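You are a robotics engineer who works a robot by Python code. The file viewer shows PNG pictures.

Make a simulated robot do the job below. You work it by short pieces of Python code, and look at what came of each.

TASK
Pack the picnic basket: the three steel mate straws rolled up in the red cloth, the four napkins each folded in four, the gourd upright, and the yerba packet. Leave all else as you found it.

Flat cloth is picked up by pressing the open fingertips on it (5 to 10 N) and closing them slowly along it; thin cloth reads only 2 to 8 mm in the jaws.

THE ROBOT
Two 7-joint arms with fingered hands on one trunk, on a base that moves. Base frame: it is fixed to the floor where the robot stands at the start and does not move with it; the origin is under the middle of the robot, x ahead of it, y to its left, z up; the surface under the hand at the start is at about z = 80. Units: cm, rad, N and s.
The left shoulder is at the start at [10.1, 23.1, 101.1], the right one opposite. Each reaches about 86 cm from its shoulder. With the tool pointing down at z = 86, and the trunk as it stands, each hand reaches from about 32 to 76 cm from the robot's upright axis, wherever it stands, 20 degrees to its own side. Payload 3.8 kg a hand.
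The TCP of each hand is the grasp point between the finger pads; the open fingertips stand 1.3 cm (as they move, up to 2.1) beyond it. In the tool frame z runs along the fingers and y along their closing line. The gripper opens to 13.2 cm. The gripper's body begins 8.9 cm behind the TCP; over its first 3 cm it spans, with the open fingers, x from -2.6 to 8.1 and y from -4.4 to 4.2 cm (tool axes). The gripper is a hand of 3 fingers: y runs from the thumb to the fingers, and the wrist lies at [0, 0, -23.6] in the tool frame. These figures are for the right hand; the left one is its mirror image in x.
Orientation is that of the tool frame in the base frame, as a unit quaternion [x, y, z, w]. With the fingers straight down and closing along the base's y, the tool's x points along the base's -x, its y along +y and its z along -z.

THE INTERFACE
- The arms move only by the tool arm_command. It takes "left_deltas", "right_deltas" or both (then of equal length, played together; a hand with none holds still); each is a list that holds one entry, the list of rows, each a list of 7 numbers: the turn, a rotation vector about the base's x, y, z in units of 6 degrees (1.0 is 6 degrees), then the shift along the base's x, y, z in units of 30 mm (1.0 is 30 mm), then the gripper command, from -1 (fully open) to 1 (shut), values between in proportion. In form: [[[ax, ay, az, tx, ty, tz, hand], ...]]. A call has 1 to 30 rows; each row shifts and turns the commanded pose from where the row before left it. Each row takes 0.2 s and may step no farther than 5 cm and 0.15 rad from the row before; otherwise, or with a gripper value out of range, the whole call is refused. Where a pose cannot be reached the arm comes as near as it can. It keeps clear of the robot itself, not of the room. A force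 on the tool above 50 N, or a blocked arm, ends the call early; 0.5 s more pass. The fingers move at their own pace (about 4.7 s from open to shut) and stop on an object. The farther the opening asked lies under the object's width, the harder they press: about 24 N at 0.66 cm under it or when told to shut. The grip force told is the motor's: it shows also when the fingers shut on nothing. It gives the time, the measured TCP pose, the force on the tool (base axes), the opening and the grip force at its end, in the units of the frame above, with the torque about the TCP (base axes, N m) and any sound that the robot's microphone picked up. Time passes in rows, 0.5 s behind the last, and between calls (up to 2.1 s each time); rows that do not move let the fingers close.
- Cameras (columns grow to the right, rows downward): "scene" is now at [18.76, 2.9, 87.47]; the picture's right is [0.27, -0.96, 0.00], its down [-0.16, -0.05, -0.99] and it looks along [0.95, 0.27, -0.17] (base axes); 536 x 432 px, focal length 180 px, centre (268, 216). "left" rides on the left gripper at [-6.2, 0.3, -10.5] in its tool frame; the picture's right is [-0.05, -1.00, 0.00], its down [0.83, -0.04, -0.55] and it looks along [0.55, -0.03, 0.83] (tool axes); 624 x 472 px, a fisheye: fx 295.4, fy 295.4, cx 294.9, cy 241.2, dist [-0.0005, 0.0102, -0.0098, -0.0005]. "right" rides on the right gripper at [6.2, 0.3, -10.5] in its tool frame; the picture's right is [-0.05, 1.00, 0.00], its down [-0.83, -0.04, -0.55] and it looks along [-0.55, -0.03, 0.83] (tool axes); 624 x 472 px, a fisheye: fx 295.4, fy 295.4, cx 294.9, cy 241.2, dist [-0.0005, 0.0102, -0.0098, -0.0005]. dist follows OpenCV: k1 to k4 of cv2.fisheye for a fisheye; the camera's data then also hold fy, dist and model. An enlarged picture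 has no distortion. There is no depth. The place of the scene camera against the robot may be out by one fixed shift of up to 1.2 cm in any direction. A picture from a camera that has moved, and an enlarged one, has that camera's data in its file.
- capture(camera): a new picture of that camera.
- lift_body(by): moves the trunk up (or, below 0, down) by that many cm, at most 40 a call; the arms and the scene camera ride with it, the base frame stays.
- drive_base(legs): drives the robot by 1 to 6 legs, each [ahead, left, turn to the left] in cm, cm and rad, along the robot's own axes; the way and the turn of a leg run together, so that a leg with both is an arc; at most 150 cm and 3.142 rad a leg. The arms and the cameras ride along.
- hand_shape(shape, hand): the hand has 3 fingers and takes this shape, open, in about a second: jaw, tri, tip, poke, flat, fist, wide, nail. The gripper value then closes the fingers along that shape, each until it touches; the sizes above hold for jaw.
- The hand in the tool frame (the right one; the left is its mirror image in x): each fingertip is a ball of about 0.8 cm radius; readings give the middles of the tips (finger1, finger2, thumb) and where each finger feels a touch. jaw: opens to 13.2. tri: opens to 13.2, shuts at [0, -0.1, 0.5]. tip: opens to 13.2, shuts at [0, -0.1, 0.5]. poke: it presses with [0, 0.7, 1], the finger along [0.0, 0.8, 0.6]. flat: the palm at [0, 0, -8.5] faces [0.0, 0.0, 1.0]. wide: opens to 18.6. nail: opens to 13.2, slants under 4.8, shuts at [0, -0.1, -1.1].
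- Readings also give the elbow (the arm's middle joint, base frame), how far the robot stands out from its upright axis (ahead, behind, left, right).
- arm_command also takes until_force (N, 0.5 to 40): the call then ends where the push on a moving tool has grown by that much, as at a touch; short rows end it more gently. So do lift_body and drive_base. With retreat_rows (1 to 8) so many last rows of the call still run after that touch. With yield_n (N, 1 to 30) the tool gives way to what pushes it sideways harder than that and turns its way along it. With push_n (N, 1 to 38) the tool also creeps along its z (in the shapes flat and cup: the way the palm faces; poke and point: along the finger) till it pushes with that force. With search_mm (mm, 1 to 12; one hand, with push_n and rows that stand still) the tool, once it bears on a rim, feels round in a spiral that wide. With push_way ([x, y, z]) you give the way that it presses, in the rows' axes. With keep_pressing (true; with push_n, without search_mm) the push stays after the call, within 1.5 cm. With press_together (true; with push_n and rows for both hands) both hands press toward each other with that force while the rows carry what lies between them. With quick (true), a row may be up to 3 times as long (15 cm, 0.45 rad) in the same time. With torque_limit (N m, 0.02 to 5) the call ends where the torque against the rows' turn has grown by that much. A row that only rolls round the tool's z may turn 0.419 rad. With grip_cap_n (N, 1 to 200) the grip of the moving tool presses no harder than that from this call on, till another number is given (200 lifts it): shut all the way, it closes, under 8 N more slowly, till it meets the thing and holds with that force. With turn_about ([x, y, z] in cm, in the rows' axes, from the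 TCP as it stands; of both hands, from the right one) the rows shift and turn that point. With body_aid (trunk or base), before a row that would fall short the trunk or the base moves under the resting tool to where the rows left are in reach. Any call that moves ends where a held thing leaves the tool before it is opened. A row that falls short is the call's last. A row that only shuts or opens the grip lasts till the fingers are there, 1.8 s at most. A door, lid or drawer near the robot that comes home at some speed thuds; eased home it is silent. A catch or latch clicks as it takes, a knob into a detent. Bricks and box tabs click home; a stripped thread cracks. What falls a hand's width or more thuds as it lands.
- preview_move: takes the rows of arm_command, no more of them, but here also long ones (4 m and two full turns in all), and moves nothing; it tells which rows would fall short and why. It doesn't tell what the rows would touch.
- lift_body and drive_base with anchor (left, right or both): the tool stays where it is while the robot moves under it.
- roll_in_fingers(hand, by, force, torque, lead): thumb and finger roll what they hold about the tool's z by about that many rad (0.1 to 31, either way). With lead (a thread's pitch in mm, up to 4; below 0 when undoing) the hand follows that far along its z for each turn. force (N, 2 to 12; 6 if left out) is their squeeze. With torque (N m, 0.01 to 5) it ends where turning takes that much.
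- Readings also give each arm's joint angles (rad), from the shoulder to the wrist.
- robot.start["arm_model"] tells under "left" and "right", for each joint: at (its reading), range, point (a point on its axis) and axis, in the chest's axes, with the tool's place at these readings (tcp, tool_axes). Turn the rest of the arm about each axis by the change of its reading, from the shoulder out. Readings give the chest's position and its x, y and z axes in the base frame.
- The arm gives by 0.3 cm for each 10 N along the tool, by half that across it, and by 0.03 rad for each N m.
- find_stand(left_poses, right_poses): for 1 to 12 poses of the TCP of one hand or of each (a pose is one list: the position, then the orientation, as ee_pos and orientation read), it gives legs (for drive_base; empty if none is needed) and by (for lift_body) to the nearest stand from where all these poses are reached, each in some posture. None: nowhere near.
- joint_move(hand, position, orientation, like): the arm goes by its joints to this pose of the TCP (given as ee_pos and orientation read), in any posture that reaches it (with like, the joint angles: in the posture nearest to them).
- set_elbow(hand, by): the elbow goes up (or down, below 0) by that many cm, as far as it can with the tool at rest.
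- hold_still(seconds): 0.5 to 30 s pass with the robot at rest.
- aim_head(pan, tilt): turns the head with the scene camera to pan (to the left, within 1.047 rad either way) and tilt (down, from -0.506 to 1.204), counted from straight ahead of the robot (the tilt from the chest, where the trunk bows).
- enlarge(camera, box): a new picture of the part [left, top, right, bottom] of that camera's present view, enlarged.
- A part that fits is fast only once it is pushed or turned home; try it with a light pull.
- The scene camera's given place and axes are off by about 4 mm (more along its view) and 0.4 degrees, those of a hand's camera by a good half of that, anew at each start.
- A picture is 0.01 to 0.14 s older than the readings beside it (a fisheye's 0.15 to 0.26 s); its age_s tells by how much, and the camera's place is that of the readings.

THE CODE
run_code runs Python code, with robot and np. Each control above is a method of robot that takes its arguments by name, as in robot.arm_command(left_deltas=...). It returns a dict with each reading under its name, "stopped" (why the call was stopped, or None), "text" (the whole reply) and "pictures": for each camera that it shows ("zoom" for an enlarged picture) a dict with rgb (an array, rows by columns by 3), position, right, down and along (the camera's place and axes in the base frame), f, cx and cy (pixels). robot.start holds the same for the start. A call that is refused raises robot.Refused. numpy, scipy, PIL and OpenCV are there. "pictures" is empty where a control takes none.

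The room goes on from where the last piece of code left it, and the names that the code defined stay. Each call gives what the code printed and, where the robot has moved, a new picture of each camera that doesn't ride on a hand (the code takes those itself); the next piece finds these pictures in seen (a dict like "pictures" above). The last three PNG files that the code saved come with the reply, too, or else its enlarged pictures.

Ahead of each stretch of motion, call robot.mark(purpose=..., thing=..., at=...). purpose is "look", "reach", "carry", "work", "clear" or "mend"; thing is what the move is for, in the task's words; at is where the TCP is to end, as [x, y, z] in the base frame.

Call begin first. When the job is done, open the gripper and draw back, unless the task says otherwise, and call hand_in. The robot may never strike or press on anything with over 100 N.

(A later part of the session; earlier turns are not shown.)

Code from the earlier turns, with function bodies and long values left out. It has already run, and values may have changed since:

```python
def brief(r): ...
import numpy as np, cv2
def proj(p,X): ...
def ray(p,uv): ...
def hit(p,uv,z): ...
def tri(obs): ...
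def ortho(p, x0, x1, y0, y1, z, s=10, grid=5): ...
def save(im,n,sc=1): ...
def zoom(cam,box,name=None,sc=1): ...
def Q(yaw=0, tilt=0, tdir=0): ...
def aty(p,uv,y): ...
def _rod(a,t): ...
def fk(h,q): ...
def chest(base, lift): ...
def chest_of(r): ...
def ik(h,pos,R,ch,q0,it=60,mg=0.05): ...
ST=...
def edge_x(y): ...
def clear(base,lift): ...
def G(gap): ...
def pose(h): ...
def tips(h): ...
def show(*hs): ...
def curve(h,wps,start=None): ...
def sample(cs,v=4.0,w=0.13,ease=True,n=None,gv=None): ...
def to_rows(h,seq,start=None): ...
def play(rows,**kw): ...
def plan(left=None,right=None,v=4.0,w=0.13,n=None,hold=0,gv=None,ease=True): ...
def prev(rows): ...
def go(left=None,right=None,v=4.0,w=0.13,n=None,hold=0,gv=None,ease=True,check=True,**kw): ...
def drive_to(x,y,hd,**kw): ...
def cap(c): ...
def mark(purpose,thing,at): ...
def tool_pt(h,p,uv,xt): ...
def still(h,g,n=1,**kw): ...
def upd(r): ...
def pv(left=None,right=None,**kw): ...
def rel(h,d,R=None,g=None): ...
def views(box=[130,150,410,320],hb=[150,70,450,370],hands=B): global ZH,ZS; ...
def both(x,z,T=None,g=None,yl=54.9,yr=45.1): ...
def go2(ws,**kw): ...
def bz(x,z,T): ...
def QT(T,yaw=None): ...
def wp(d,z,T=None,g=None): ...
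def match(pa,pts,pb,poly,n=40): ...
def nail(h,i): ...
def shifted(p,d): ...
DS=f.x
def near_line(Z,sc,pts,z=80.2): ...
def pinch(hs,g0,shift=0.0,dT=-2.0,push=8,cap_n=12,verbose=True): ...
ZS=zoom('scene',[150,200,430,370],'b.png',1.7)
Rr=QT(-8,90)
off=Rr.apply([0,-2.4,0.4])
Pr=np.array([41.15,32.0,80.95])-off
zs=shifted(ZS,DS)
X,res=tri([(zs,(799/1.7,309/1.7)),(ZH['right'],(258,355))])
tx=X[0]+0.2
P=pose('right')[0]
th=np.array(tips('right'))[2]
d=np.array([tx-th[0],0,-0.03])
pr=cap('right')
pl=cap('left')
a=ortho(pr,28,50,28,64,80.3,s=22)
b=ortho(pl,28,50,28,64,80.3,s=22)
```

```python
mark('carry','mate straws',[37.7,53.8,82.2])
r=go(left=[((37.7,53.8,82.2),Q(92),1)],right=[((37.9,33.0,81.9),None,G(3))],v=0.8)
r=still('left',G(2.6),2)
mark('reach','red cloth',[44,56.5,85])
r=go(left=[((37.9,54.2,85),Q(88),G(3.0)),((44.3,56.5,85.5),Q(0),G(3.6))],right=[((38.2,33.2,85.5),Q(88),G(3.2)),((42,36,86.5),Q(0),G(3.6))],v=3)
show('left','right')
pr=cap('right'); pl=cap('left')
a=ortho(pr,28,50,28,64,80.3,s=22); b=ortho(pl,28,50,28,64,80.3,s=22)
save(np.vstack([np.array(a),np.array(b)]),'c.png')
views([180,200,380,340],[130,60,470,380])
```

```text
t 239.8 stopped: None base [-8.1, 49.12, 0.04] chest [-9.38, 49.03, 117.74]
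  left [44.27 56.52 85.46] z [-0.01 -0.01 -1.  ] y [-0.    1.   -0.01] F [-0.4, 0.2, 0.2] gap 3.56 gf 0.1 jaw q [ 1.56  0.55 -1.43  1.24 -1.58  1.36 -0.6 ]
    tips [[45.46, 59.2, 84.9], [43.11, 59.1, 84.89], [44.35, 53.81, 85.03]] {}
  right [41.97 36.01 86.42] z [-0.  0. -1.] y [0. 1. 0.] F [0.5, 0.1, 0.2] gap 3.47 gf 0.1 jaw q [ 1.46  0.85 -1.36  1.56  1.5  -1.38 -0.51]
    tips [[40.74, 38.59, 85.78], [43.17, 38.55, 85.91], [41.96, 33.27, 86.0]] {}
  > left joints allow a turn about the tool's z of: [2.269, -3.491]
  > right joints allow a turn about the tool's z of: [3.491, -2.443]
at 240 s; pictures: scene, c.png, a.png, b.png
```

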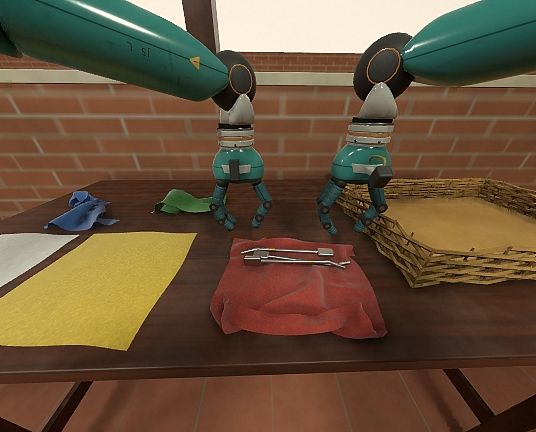

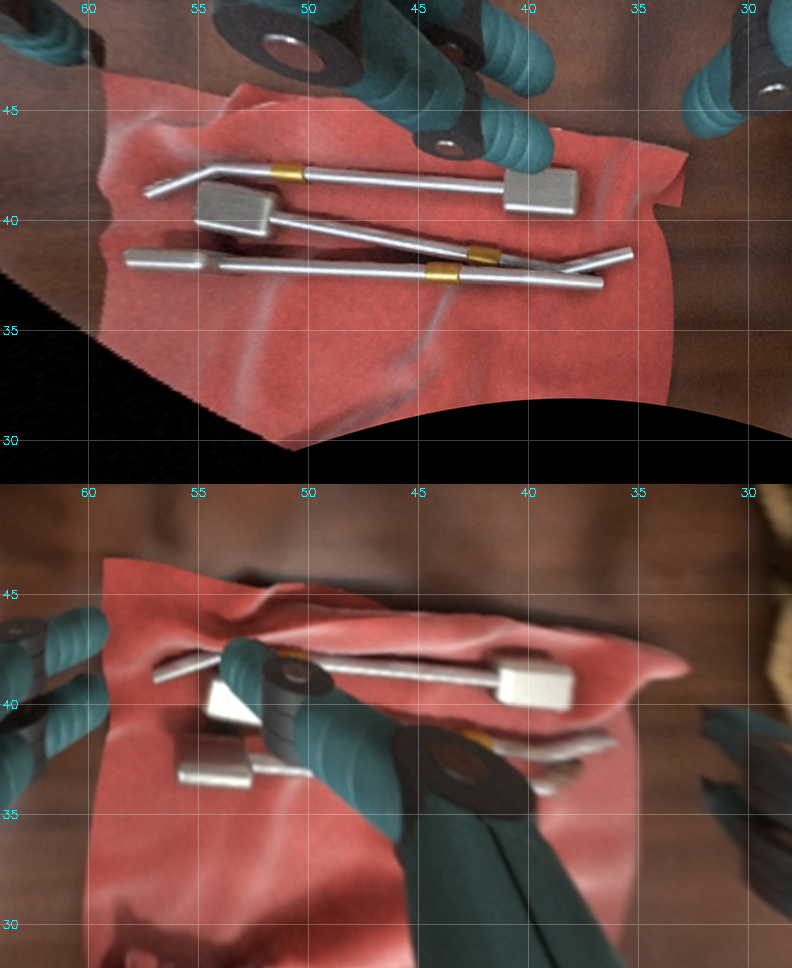

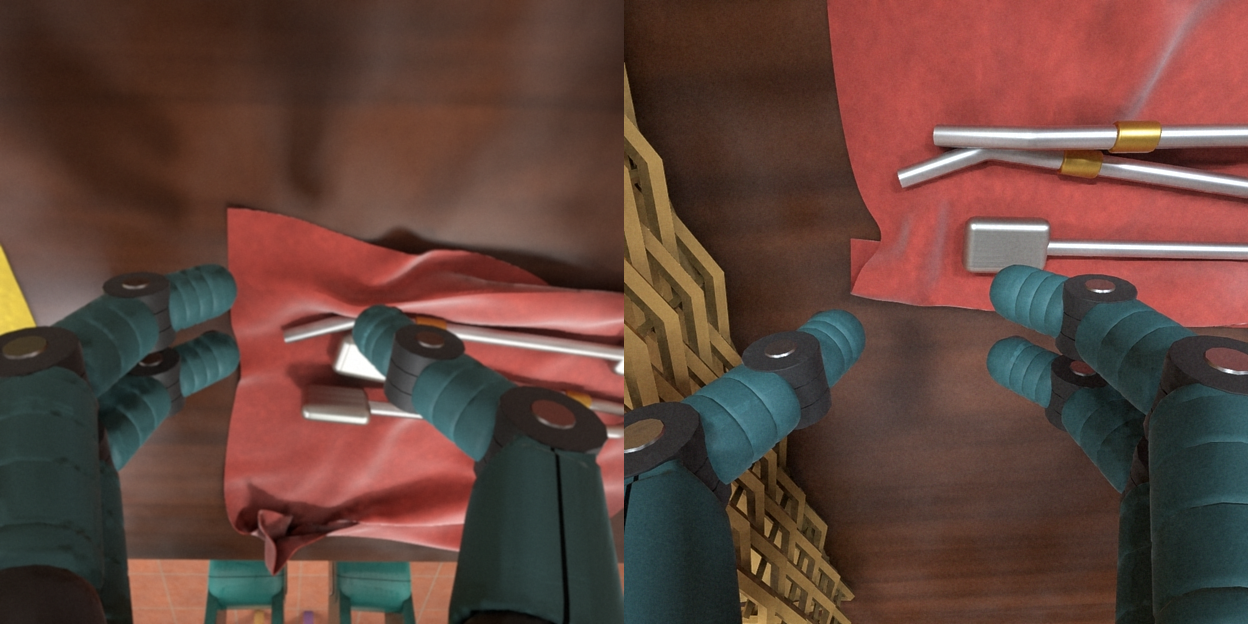

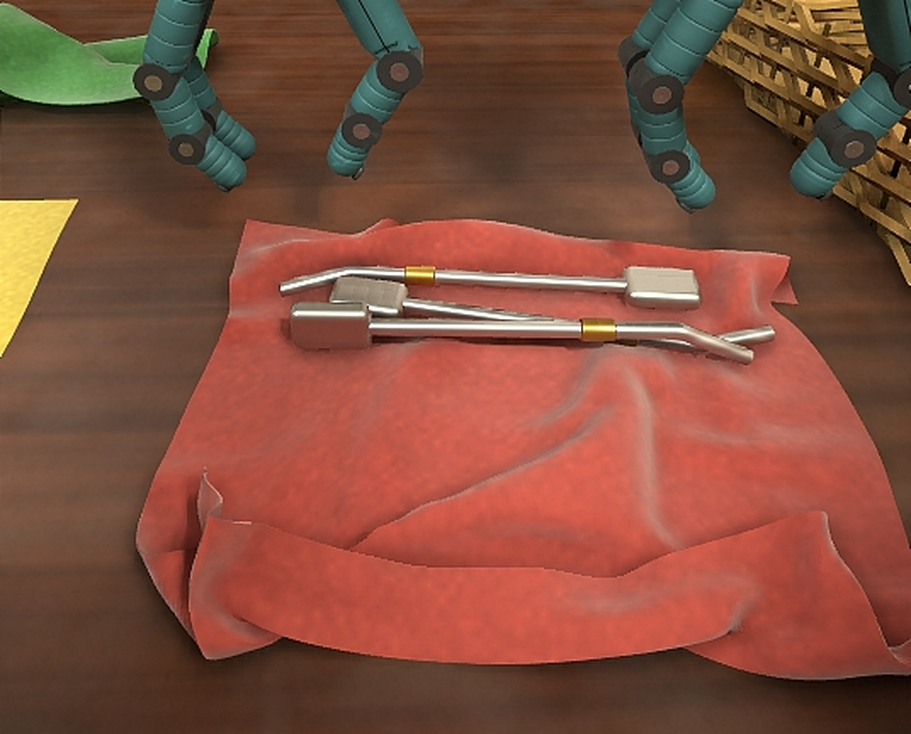

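```python
mark('reach','red cloth',[45.3,56.4,81.2])
r=go(left=[((45.3,56.4,81.7),QT(-0.5,-10),G(3.5))],right=[((42.2,34.7,81.9),QT(-1.2,0),G(2.8))],v=2.0)
show('left','right')
views([180,200,380,340],[170,120,430,360])
```

```text
t 241.1 stopped: None base [-8.1, 49.12, 0.04] chest [-9.39, 49.03, 117.74]
  left [45.24 56.39 81.7 ] z [ 0.    0.01 -1.  ] y [0.18 0.98 0.01] F [-0.1, 0.2, 0.2] gap 3.56 gf 0.0 jaw q [ 1.52  0.48 -1.46  1.13 -1.62  1.31 -0.82]
    tips [[46.91, 58.82, 81.21], [44.57, 59.15, 81.18], [44.83, 53.72, 81.21]] {}
  right [42.19 34.68 81.92] z [ 0.    0.02 -1.  ] y [0.   1.   0.02] F [0.4, 0.0, 0.3] gap 2.91 gf 0.1 jaw q [ 1.37  0.85 -1.37  1.52  1.44 -1.3  -0.56]
    tips [[40.94, 36.92, 81.44], [43.32, 36.9, 81.47], [42.16, 32.44, 81.45]] {}
  > left joints allow a turn about the tool's z of: [2.094, -3.84]
  > right joints allow a turn about the tool's z of: [3.491, -2.443]
at 241 s; pictures: scene, a.png, b.png
```

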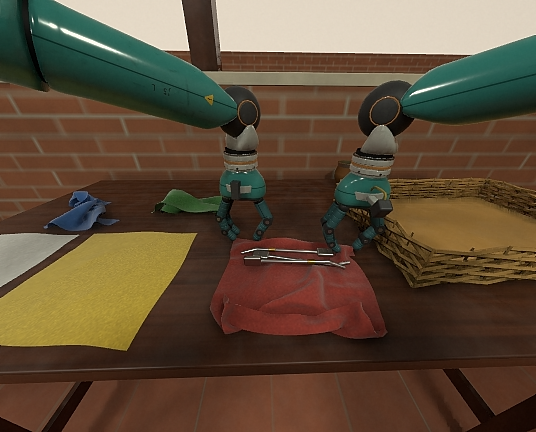

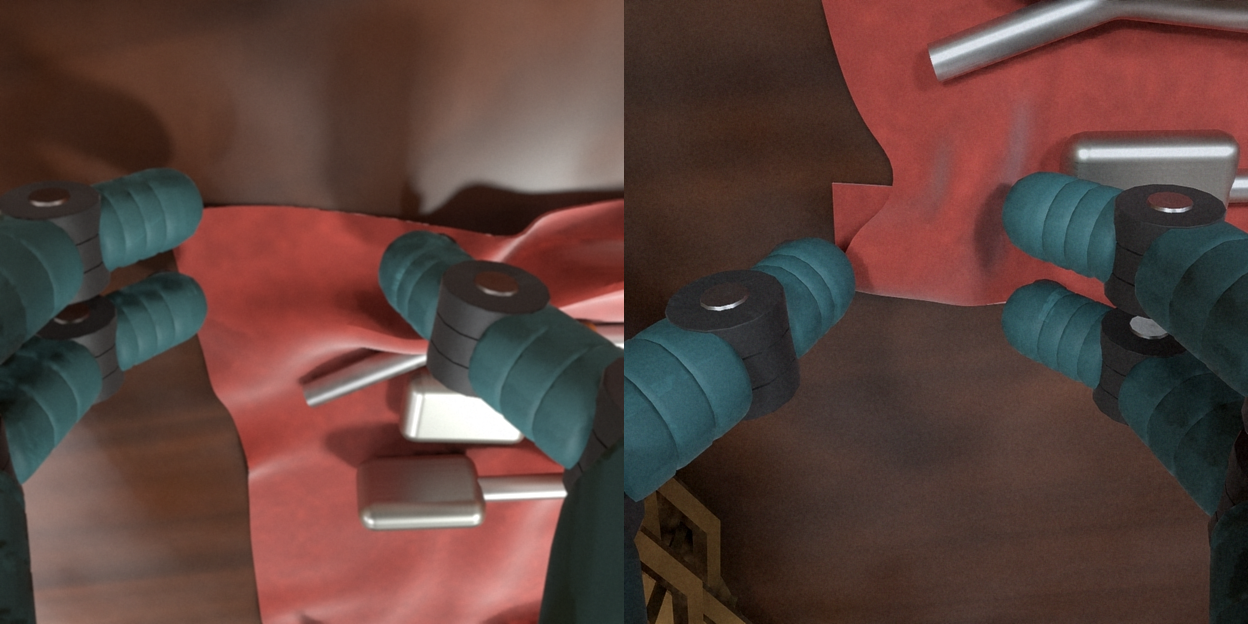

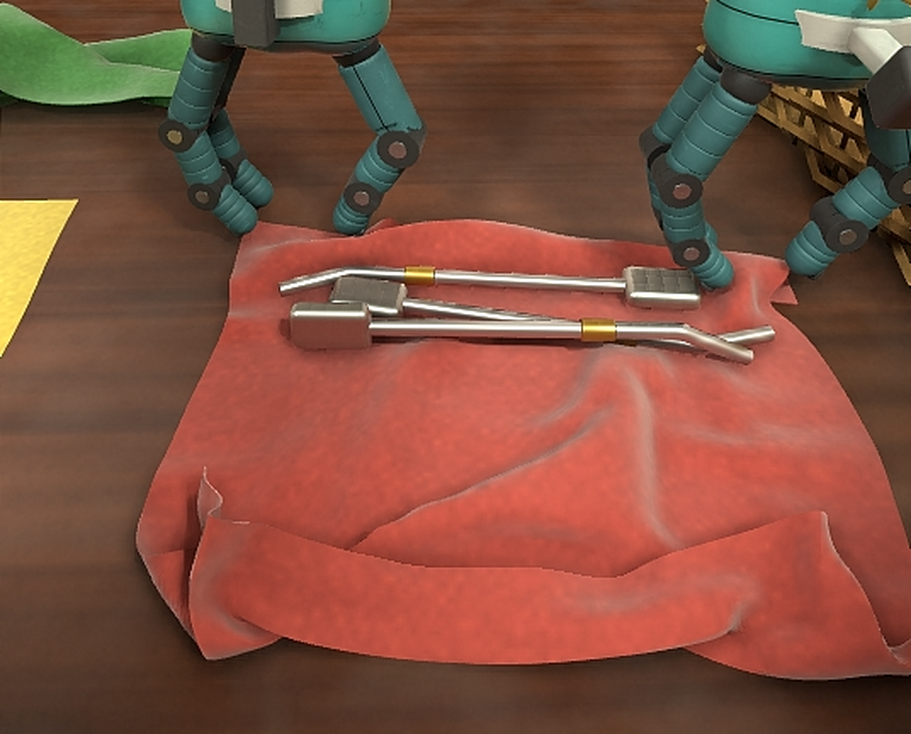

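```python
mark('work','red cloth',[45.3,55.5,81.0])
r=go(left=[((45.3,56.0,81.4),None,G(3.5))],right=[((42.1,34.5,81.5),None,G(2.8))],n=1)
# right first (its end is slack), then left
r=pinch('right',2.8,shift=-0.4,dT=-1.5)
show('right')
r=pinch('left',3.5,shift=0.4)
show('left')
views([180,200,380,340],[170,120,430,360])
```

```text
press {'right': (10.3, 0.88, 2.85)}
press {'right': (7.2, -0.13, 2.7)}
t 245.6 stopped: None base [-8.1, 49.12, 0.04] chest [-9.45, 49.03, 117.74]
  right [42.16 35.12 80.93] z [ 0.01  0.03 -1.  ] y [0.   1.   0.03] F [0.5, -0.2, 10.6] gap 0.71 gf 11.7 jaw q [ 1.36  0.83 -1.37  1.51  1.43 -1.28 -0.56]
    tips [[40.96, 35.9, 80.65], [43.32, 35.64, 80.7], [42.17, 34.57, 80.75]] {}
  > right joints allow a turn about the tool's z of: [3.665, -2.443]
press {'left': (9.8, -0.09, 3.63)}
t 248.8 stopped: None base [-8.1, 49.13, 0.04] chest [-9.51, 49.03, 117.75]
  left [45.25 55.27 80.79] z [ 0.01  0.04 -1.  ] y [0.18 0.98 0.04] F [-0.8, 0.7, 9.7] gap 0.84 gf 11.8 jaw q [ 1.53  0.42 -1.49  1.07 -1.65  1.31 -0.81]
    tips [[46.52, 55.42, 80.59], [44.14, 56.39, 80.64], [45.14, 54.72, 80.66]] {'left_touch': [None, None, [0.24, -0.54, 0.91]]}
  > left joints allow a turn about the tool's z of: [2.094, -3.84]
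at 249 s; pictures: scene, a.png, b.png
```

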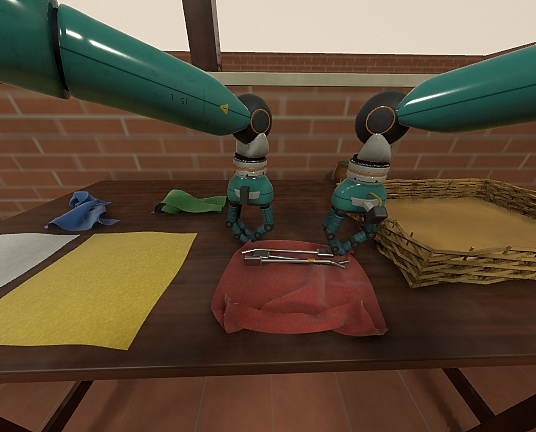

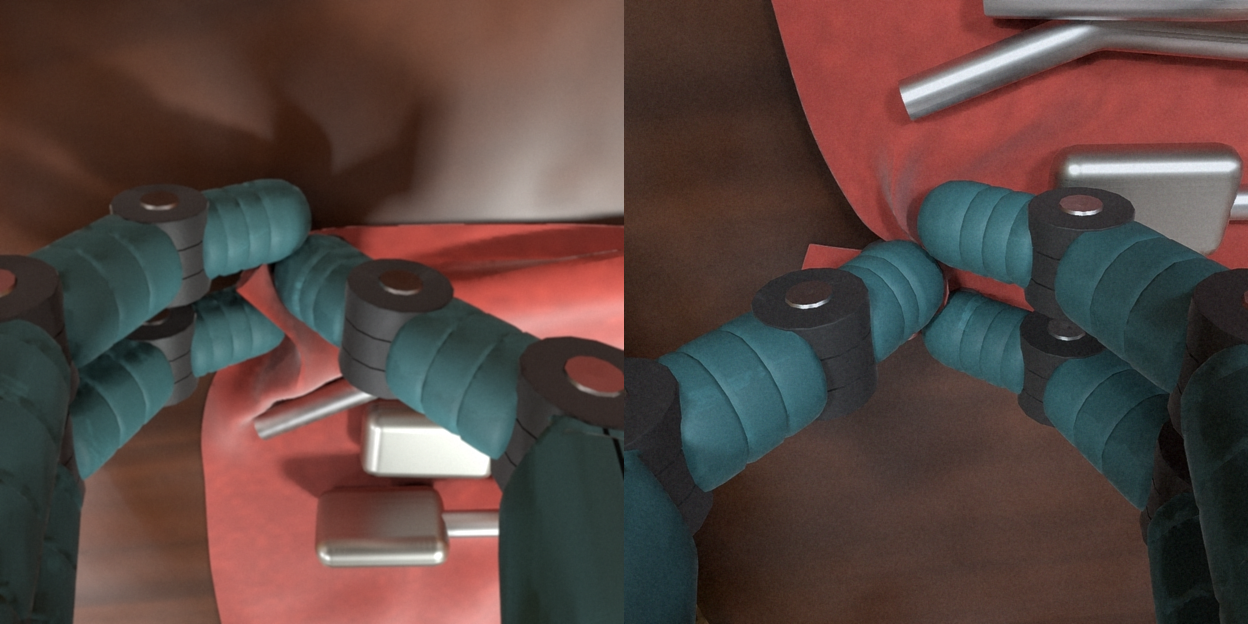

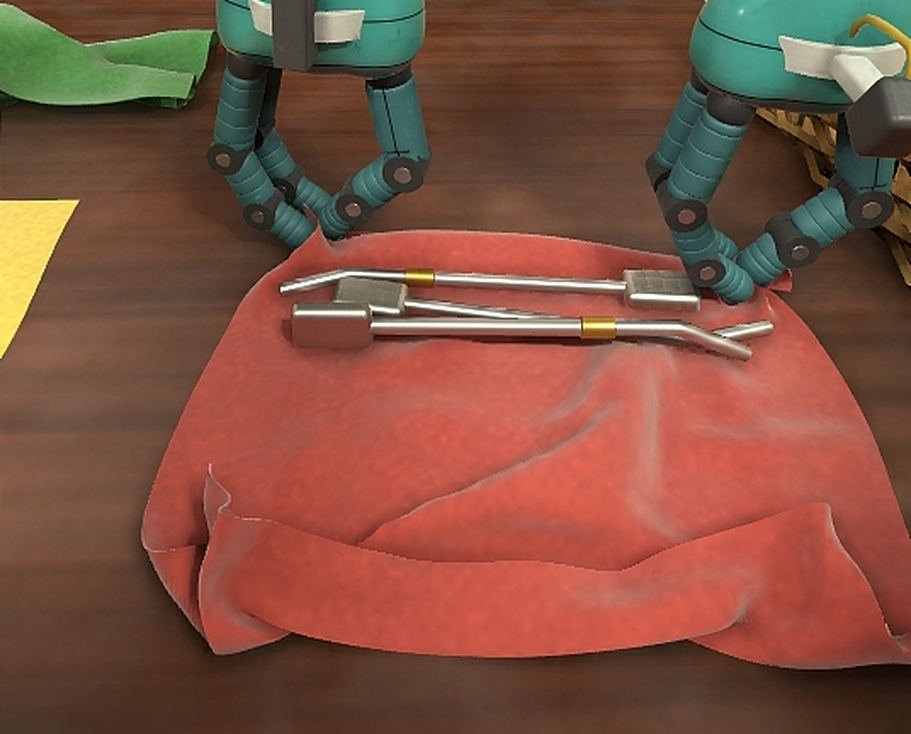

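```python
r=go(left=[((45.2,56.1,83.4),None,1)],right=[((42.6,35.9,83.4),None,1)],v=0.8)
show('left','right')
views([180,200,380,340],[150,100,450,380])
```

```text
t 251.0 stopped: None base [-8.1, 49.12, 0.04] chest [-9.39, 49.01, 117.72]
  left [45.13 56.11 82.93] z [ 0.01  0.04 -1.  ] y [0.18 0.98 0.05] F [0.3, 0.1, 0.3] gap 0.09 gf 12.0 jaw q [ 1.55  0.47 -1.47  1.15 -1.63  1.34 -0.79]
    tips [[46.36, 56.23, 82.61], [44.05, 57.11, 82.47], [45.0, 55.57, 82.68]] {}
  right [42.55 35.87 82.93] z [ 0.01  0.03 -1.  ] y [-0.    1.    0.03] F [0.6, 0.1, 0.3] gap 0.15 gf 12.3 jaw q [ 1.39  0.82 -1.35  1.51  1.45 -1.32 -0.55]
    tips [[41.27, 36.53, 82.49], [43.78, 36.59, 82.55], [42.58, 35.37, 82.71]] {}
  > left joints allow a turn about the tool's z of: [2.094, -3.84]
  > right joints allow a turn about the tool's z of: [3.491, -2.443]
at 251 s; pictures: scene, a.png, b.png
```

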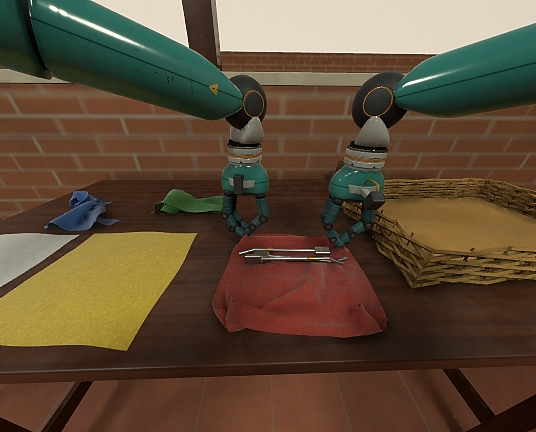

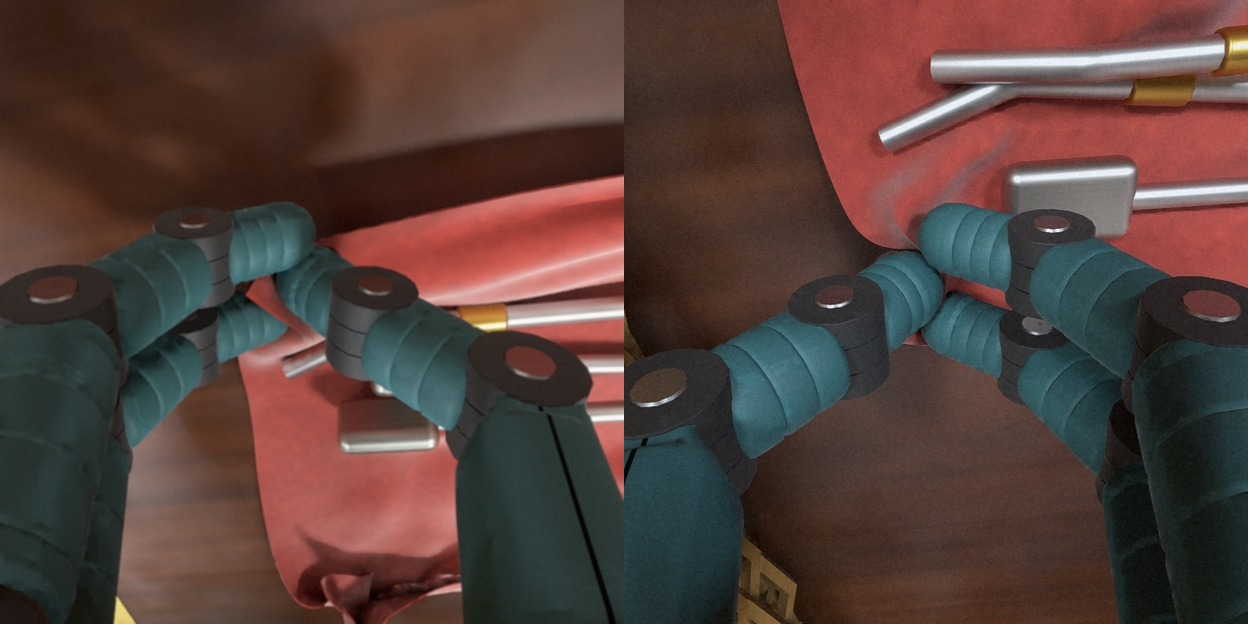

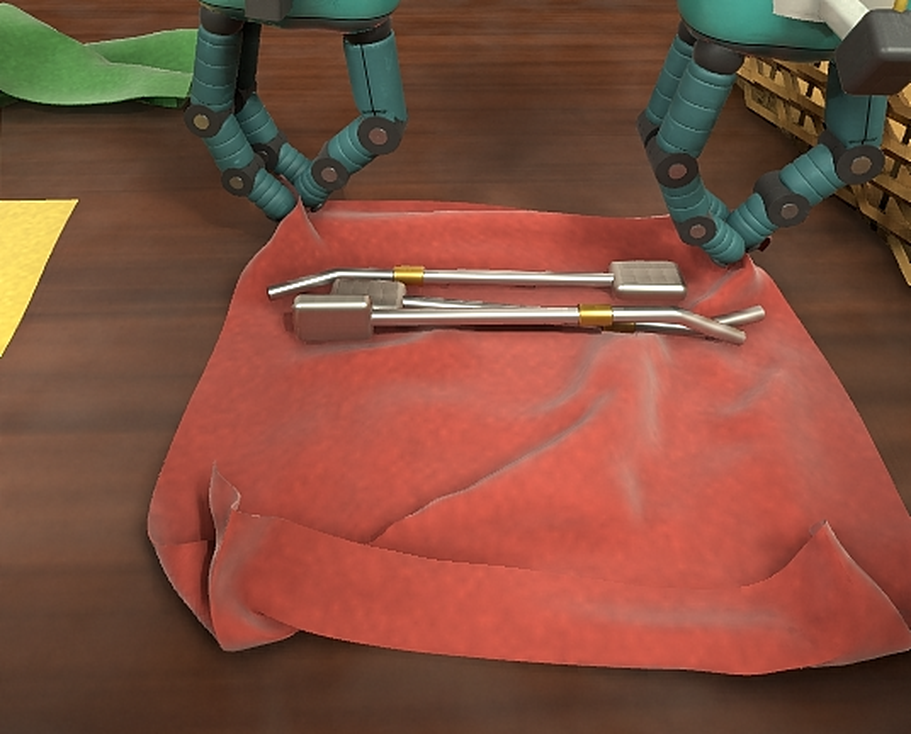

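```python
r=go(left=[((44.2,56.4,86.2),None,1)],right=[((42.2,36.0,85.8),None,1)],v=0.8)
show('left','right')
views([180,200,380,340],[150,100,450,380])
```

```text
t 253.1 stopped: None base [-8.1, 49.13, 0.04] chest [-9.39, 49.01, 117.72]
  left [44.18 56.46 86.09] z [ 0.01  0.04 -1.  ] y [0.18 0.98 0.05] F [-0.3, -0.1, 0.2] gap 0.09 gf 11.3 jaw q [ 1.59  0.54 -1.45  1.26 -1.61  1.38 -0.74]
    tips [[45.41, 56.58, 85.77], [43.1, 57.46, 85.63], [44.05, 55.92, 85.84]] {}
  right [42.21 36.01 85.83] z [ 0.01  0.03 -1.  ] y [-0.    1.    0.03] F [0.7, 0.1, 0.0] gap 0.15 gf 11.8 jaw q [ 1.42  0.85 -1.33  1.56  1.48 -1.37 -0.53]
    tips [[40.93, 36.67, 85.39], [43.44, 36.73, 85.45], [42.24, 35.51, 85.61]] {}
  > left joints allow a turn about the tool's z of: [2.269, -3.665]
  > right joints allow a turn about the tool's z of: [3.491, -2.443]
at 253 s; pictures: scene, a.png, b.png
```

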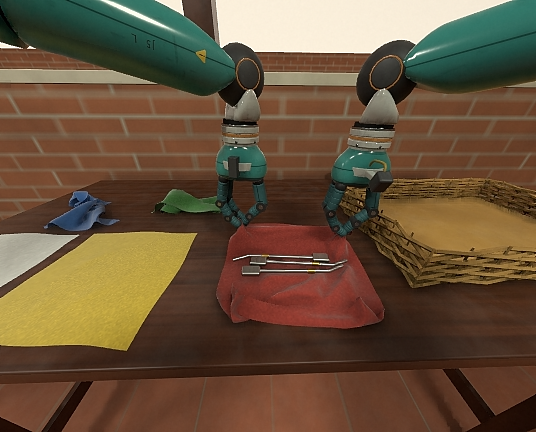

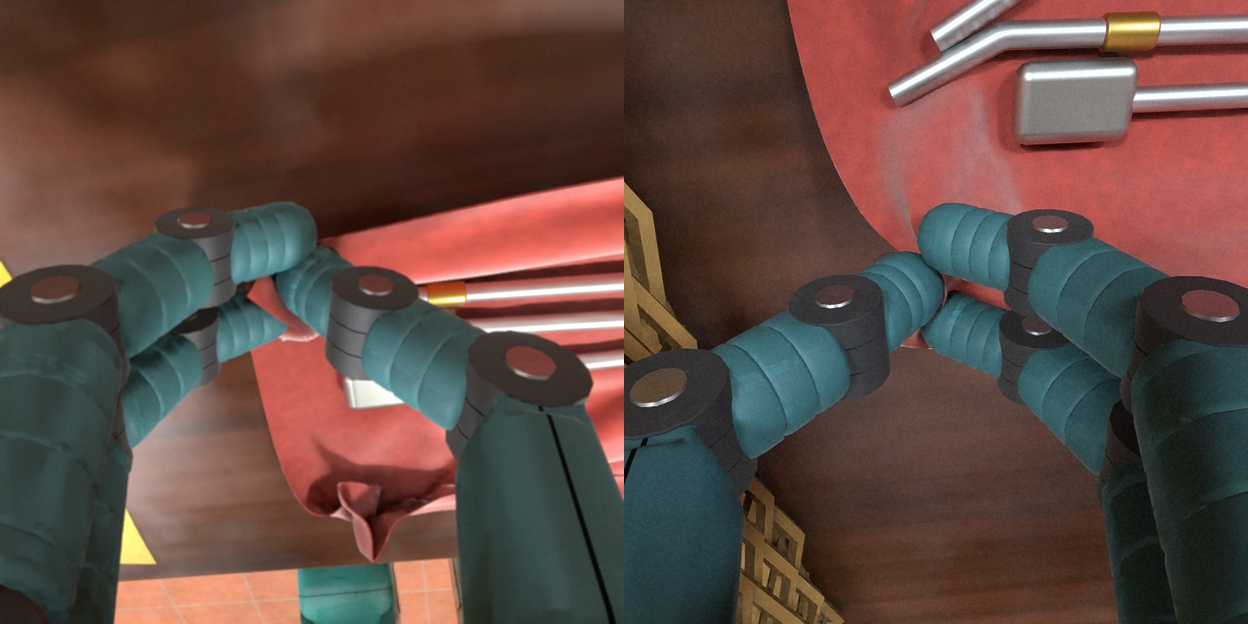

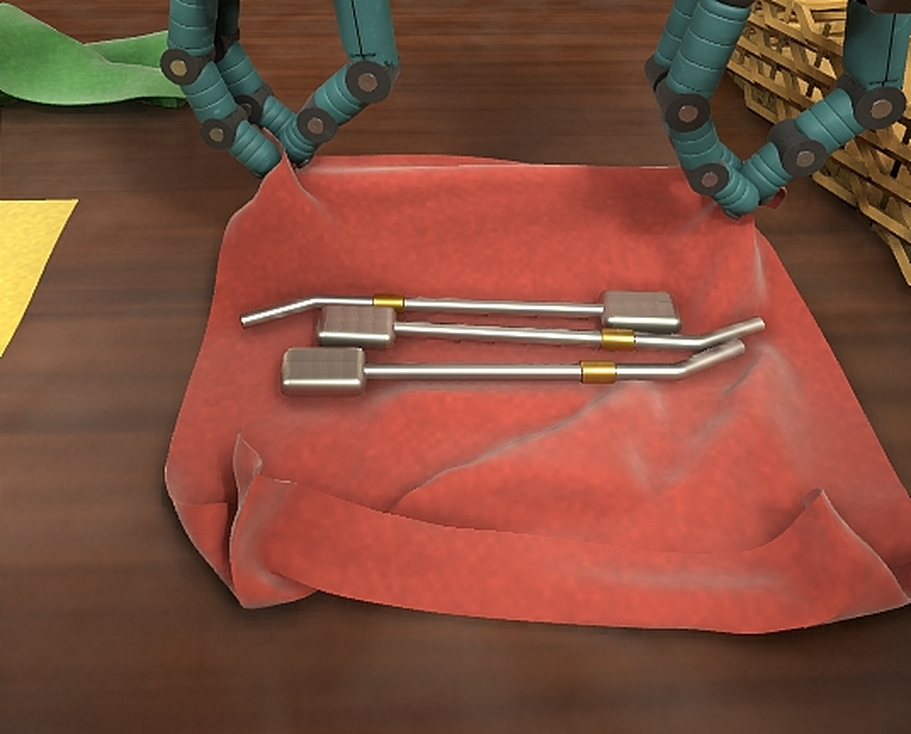

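```python
def QL(yaw,lean):  # lean>0: fingers point toward +x
    return Q(yaw,lean,0)
L=[((41.5,56.6,87.3),QL(-6,8),1),((38.0,56.7,86.9),QL(-3,18),1),((35.2,56.7,85.0),QL(0,25),1)]
R=[((40.6,36.1,86.8),QL(0,8),1),((37.6,36.2,86.4),QL(0,18),1),((35.0,36.2,84.7),QL(0,25),1)]
print(pv(L,R,v=1.0))
r=go(left=L,right=R,v=1.0)
show('left','right')
views([180,200,380,340],[150,100,450,380])
```

```text
(11, ['every row is in reach'])
t 256.5 stopped: None base [-8.1, 49.13, 0.04] chest [-9.4, 49.01, 117.73]
  left [35.23 56.64 85.14] z [ 0.42  0.   -0.91] y [-0.01  1.   -0.  ] F [-0.9, -1.1, 0.4] gap 0.09 gf 12.2 jaw q [ 1.52  0.74 -1.57  2.05 -2.25  1.33  0.17]
    tips [[36.45, 56.97, 85.33], [34.31, 57.4, 84.17], [35.3, 56.07, 84.93]] {}
  right [35.03 36.16 84.64] z [ 0.42  0.   -0.91] y [-0.  1.  0.] F [0.9, 0.5, 0.3] gap 0.09 gf 11.8 jaw q [ 1.32  0.98 -1.45  2.19  0.81 -1.36  0.09]
    tips [[34.06, 36.44, 83.89], [36.32, 36.87, 84.79], [35.15, 35.65, 84.46]] {}
  > left joints allow a turn about the tool's z of: [4.014, -3.665]
  > right joints allow a turn about the tool's z of: [4.363, -4.014]
at 256 s; pictures: scene, a.png, b.png
```

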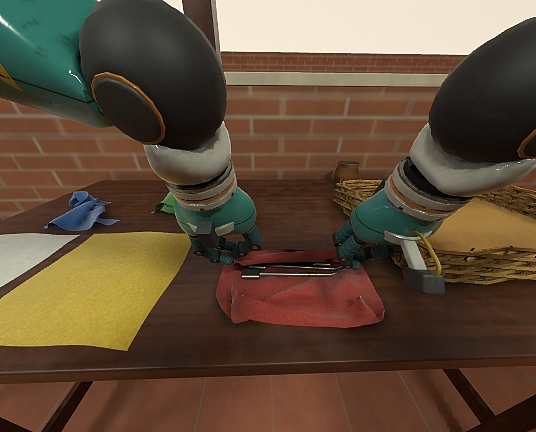

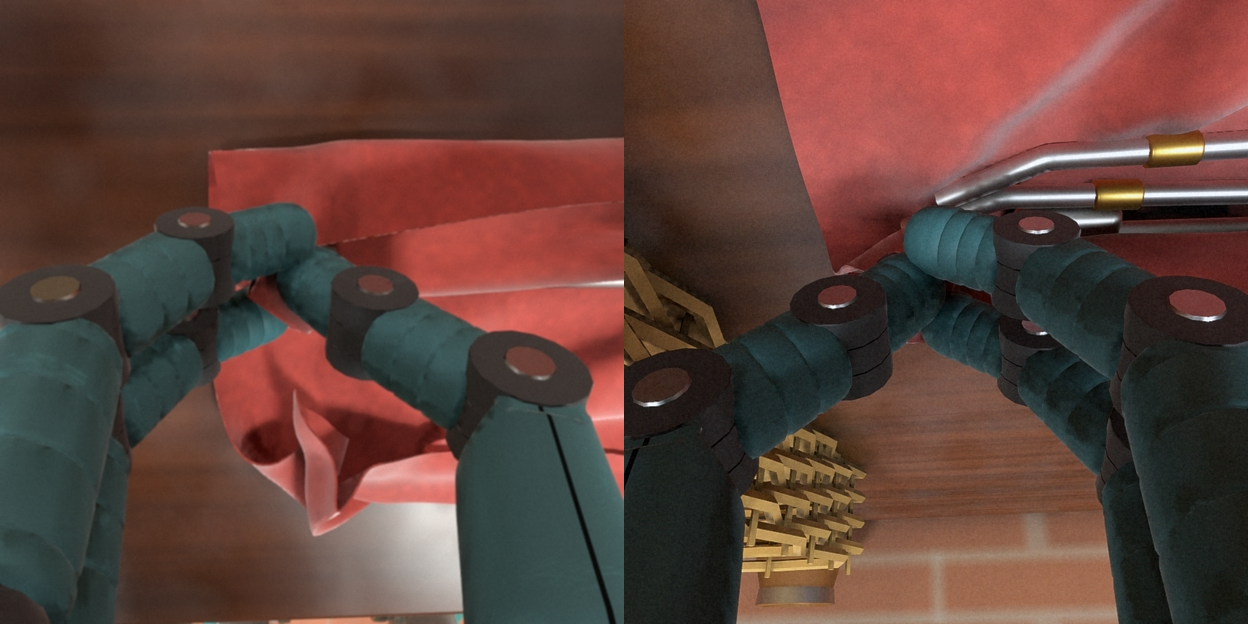

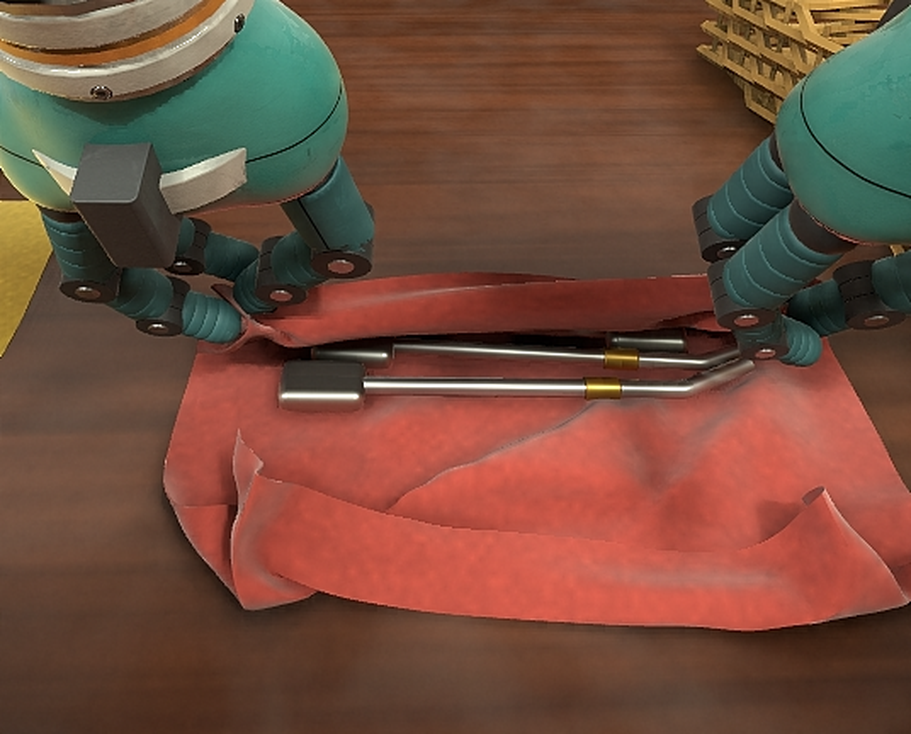

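```python
zs=shifted(ZS,DS)
for nm,uv,z_ in [('s2 head near',(320,408),80.1),('s2 band',(602,388),80.4),('s1 band',(621,359),80.4),('s1 head near',(355,360),80.1),('s3 head near',(648,350),80.1)]:
    print(nm,np.round(hit(zs,(uv[0]/1.7,uv[1]/1.7),z_),1))
print('fold left end',hit(ZH['left'],(210,152),80.6), 'mid',hit(ZH['left'],(560,140),80.6))
r=go(left=[((33.9,56.6,83.7),QL(0,25),1),((33.2,56.5,82.5),QL(0,22),1)],right=[((33.9,36.2,83.5),QL(0,25),1),((33.3,36.2,82.5),QL(0,22),1)],v=0.8)
show('left','right')
views([180,200,380,340],[150,100,450,380])
```

```text
s2 head near [33.9 53.8 80.1]
s2 band [35.  42.8 80.4]
s1 band [36.6 41.7 80.4]
s1 head near [36.4 52.7 80.1]
s3 head near [37.5 40.4 80.1]
fold left end [38.89 59.48 80.6 ] mid [39.87 48.45 80.6 ]
t 258.0 stopped: None base [-8.1, 49.13, 0.04] chest [-9.4, 49.02, 117.73]
  left [33.19 56.55 82.47] z [ 0.37 -0.   -0.93] y [0. 1. 0.] F [-0.8, -1.2, 0.6] gap 0.09 gf 11.7 jaw q [ 1.47  0.72 -1.59  2.05 -2.26  1.32  0.18]
    tips [[34.42, 56.87, 82.6], [32.23, 57.32, 81.55], [33.24, 55.98, 82.25]] {}
  right [33.27 36.15 82.5 ] z [ 0.37 -0.   -0.93] y [ 0.  1. -0.] F [1.1, 0.8, 0.6] gap 0.09 gf 12.3 jaw q [ 1.29  0.96 -1.47  2.19  0.81 -1.36  0.1 ]
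    tips [[32.27, 36.43, 81.8], [34.57, 36.85, 82.58], [33.37, 35.64, 82.32]] {}
  > left joints allow a turn about the tool's z of: [4.189, -3.665]
  > right joints allow a turn about the tool's z of: [4.363, -4.014]
at 258 s; pictures: scene, a.png, b.png
```

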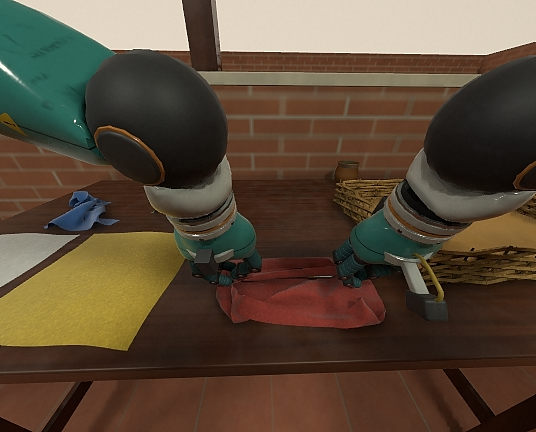

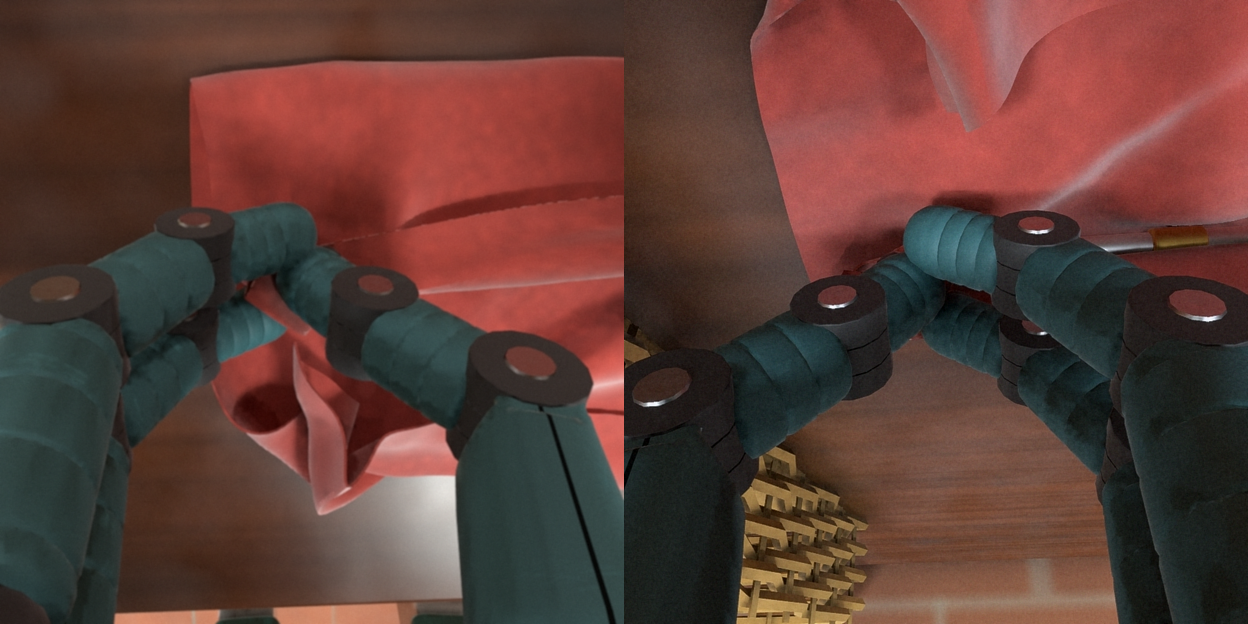

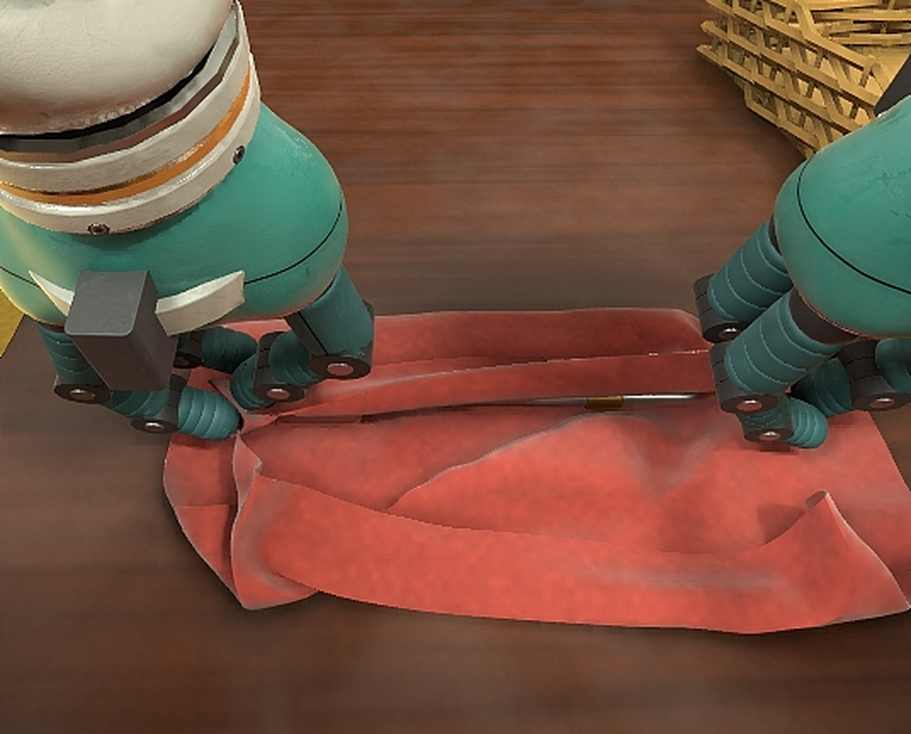

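```python
mark('clear','red cloth',[30,46,87])
r=go(left=[((33.0,56.5,82.3),QL(0,22),1),((33.0,57.2,82.3),QL(0,22),G(2.0)),((33.0,57.6,84.5),QL(0,15),G(3)),((30,57.3,87.5),Q(0),G(3.5))],
     right=[((33.0,36.2,82.3),QL(0,22),1),((33.0,35.5,82.3),QL(0,22),G(2.0)),((33.0,35.3,84.5),QL(0,15),G(3)),((30,36,87.5),Q(0),G(3.5))],v=1.5)
show('left','right')
pr=cap('right'); pl=cap('left')
a=ortho(pr,22,44,28,64,80.6,s=22); b=ortho(pl,22,44,28,64,80.6,s=22)
save(np.vstack([np.array(a),np.array(b)]),'c.png')
views([190,220,400,360],[130,60,470,380])
```

```text
t 259.9 stopped: None base [-8.1, 49.12, 0.04] chest [-9.47, 48.99, 117.79]
  left [30.01 57.31 87.55] z [-0.  0. -1.] y [ 0.  1. -0.] F [0.1, 0.1, 0.2] gap 3.29 gf 0.2 jaw q [ 1.55  0.78 -1.46  1.93 -1.67  1.36 -0.13]
    tips [[31.17, 59.8, 87.04], [28.83, 59.78, 87.06], [30.0, 54.76, 87.18]] {}
  right [30.   36.05 87.59] z [ 0.  0. -1.] y [-0.  1.  0.] F [0.4, 0.2, 0.3] gap 3.38 gf 0.0 jaw q [ 1.42  1.   -1.37  2.07  1.43 -1.39 -0.16]
    tips [[28.71, 38.53, 87.05], [31.2, 38.59, 87.13], [29.96, 33.42, 87.23]] {}
  > left joints allow a turn about the tool's z of: [2.793, -3.142]
  > right joints allow a turn about the tool's z of: [3.142, -2.793]
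at 260 s; pictures: scene, c.png, a.png, b.png
```

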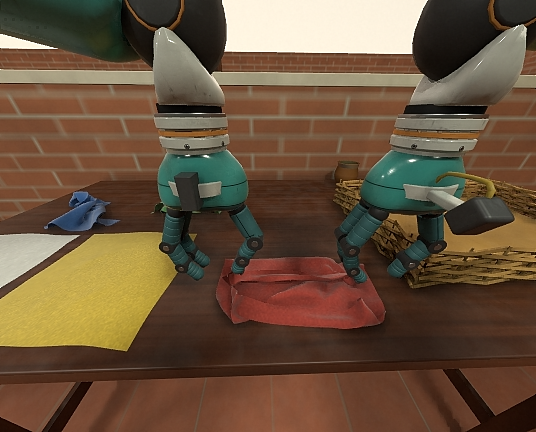

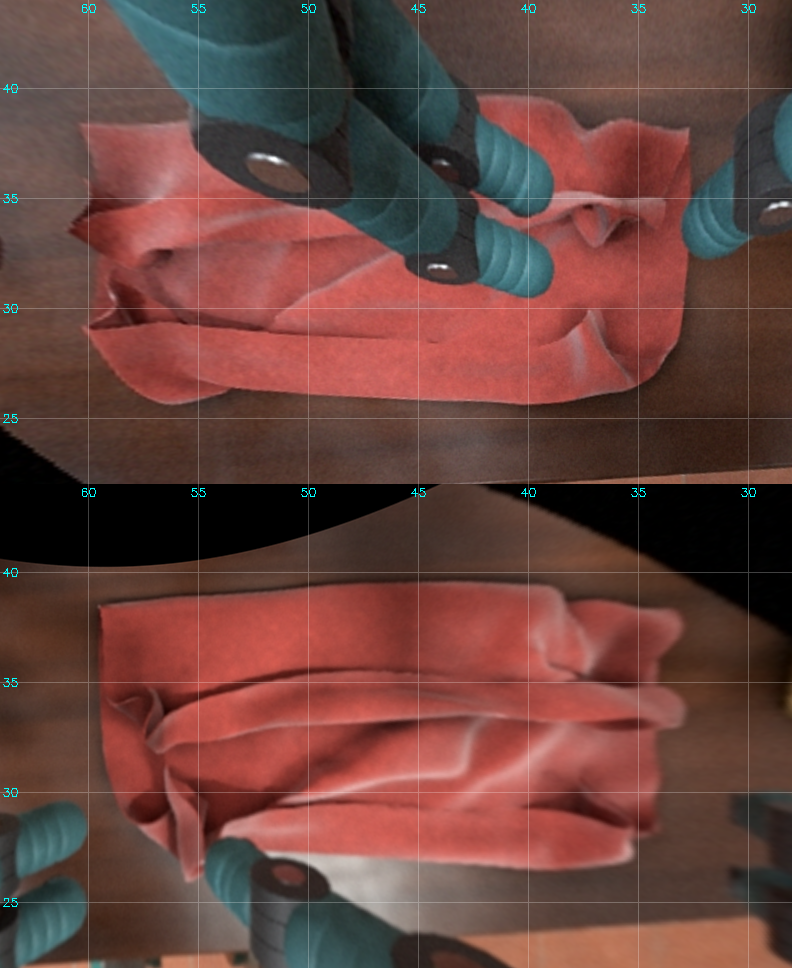

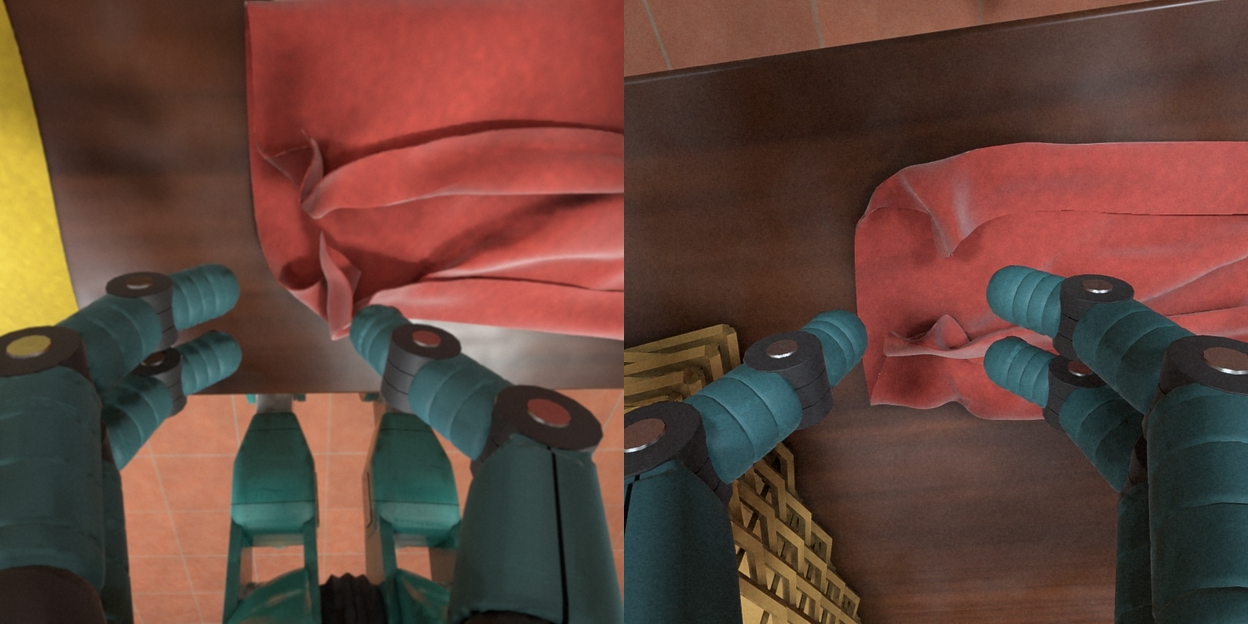

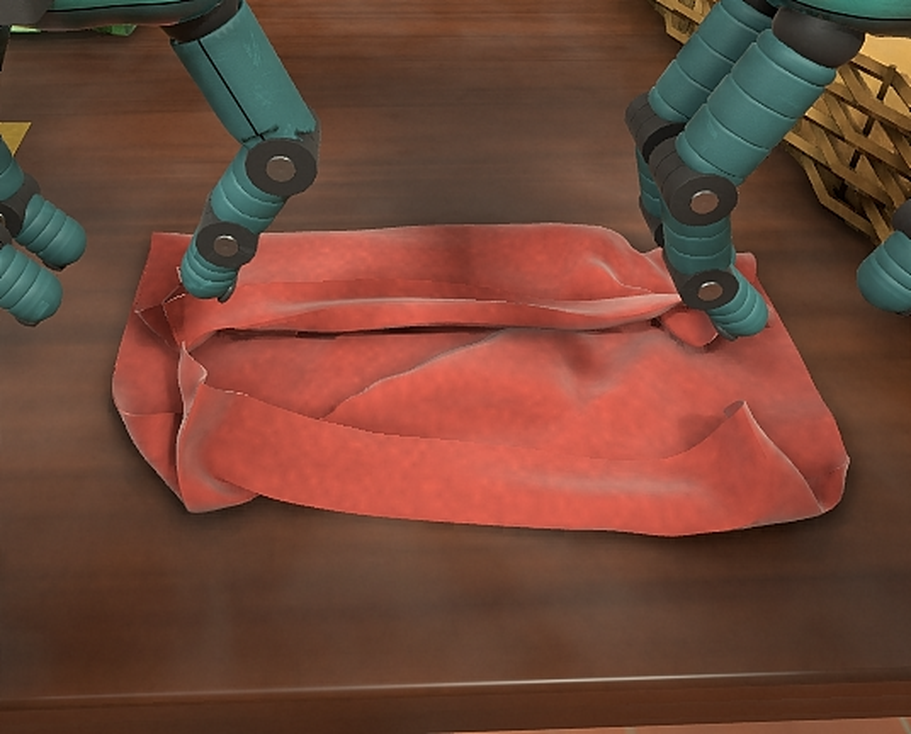

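```python
zs=shifted(ZS,DS)
print('L tip',tri([(zs,(185/1.7,343/1.7)),(ZH['left'],(322,233))]))
print('R tip',tri([(zs,(745/1.7,402/1.7)),(ZH['right'],(326,255))]))
za=zoom('left',[255,160,365,270]); zb=zoom('right',[230,110,340,220])
zc=zoom('scene',[212,275,262,330]); zd=zoom('scene',[340,285,395,335])
ze=zoom('right',[440,90,560,220]); zf=zoom('left',[470,160,580,280])
save(np.hstack([za['rgb'],ze['rgb']]),'a.png'); save(np.hstack([zb['rgb'],zf['rgb']]),'b.png'); save(np.hstack([zc['rgb'],zd['rgb']]),'c.png')
```

```text
L tip (array([31.43, 56.37, 81.5 ]), array([0.1, 0.1]))
R tip (array([29.14, 37.06, 82.44]), array([0.12, 0.12]))
at 260 s; pictures: a.png, b.png, c.png
```

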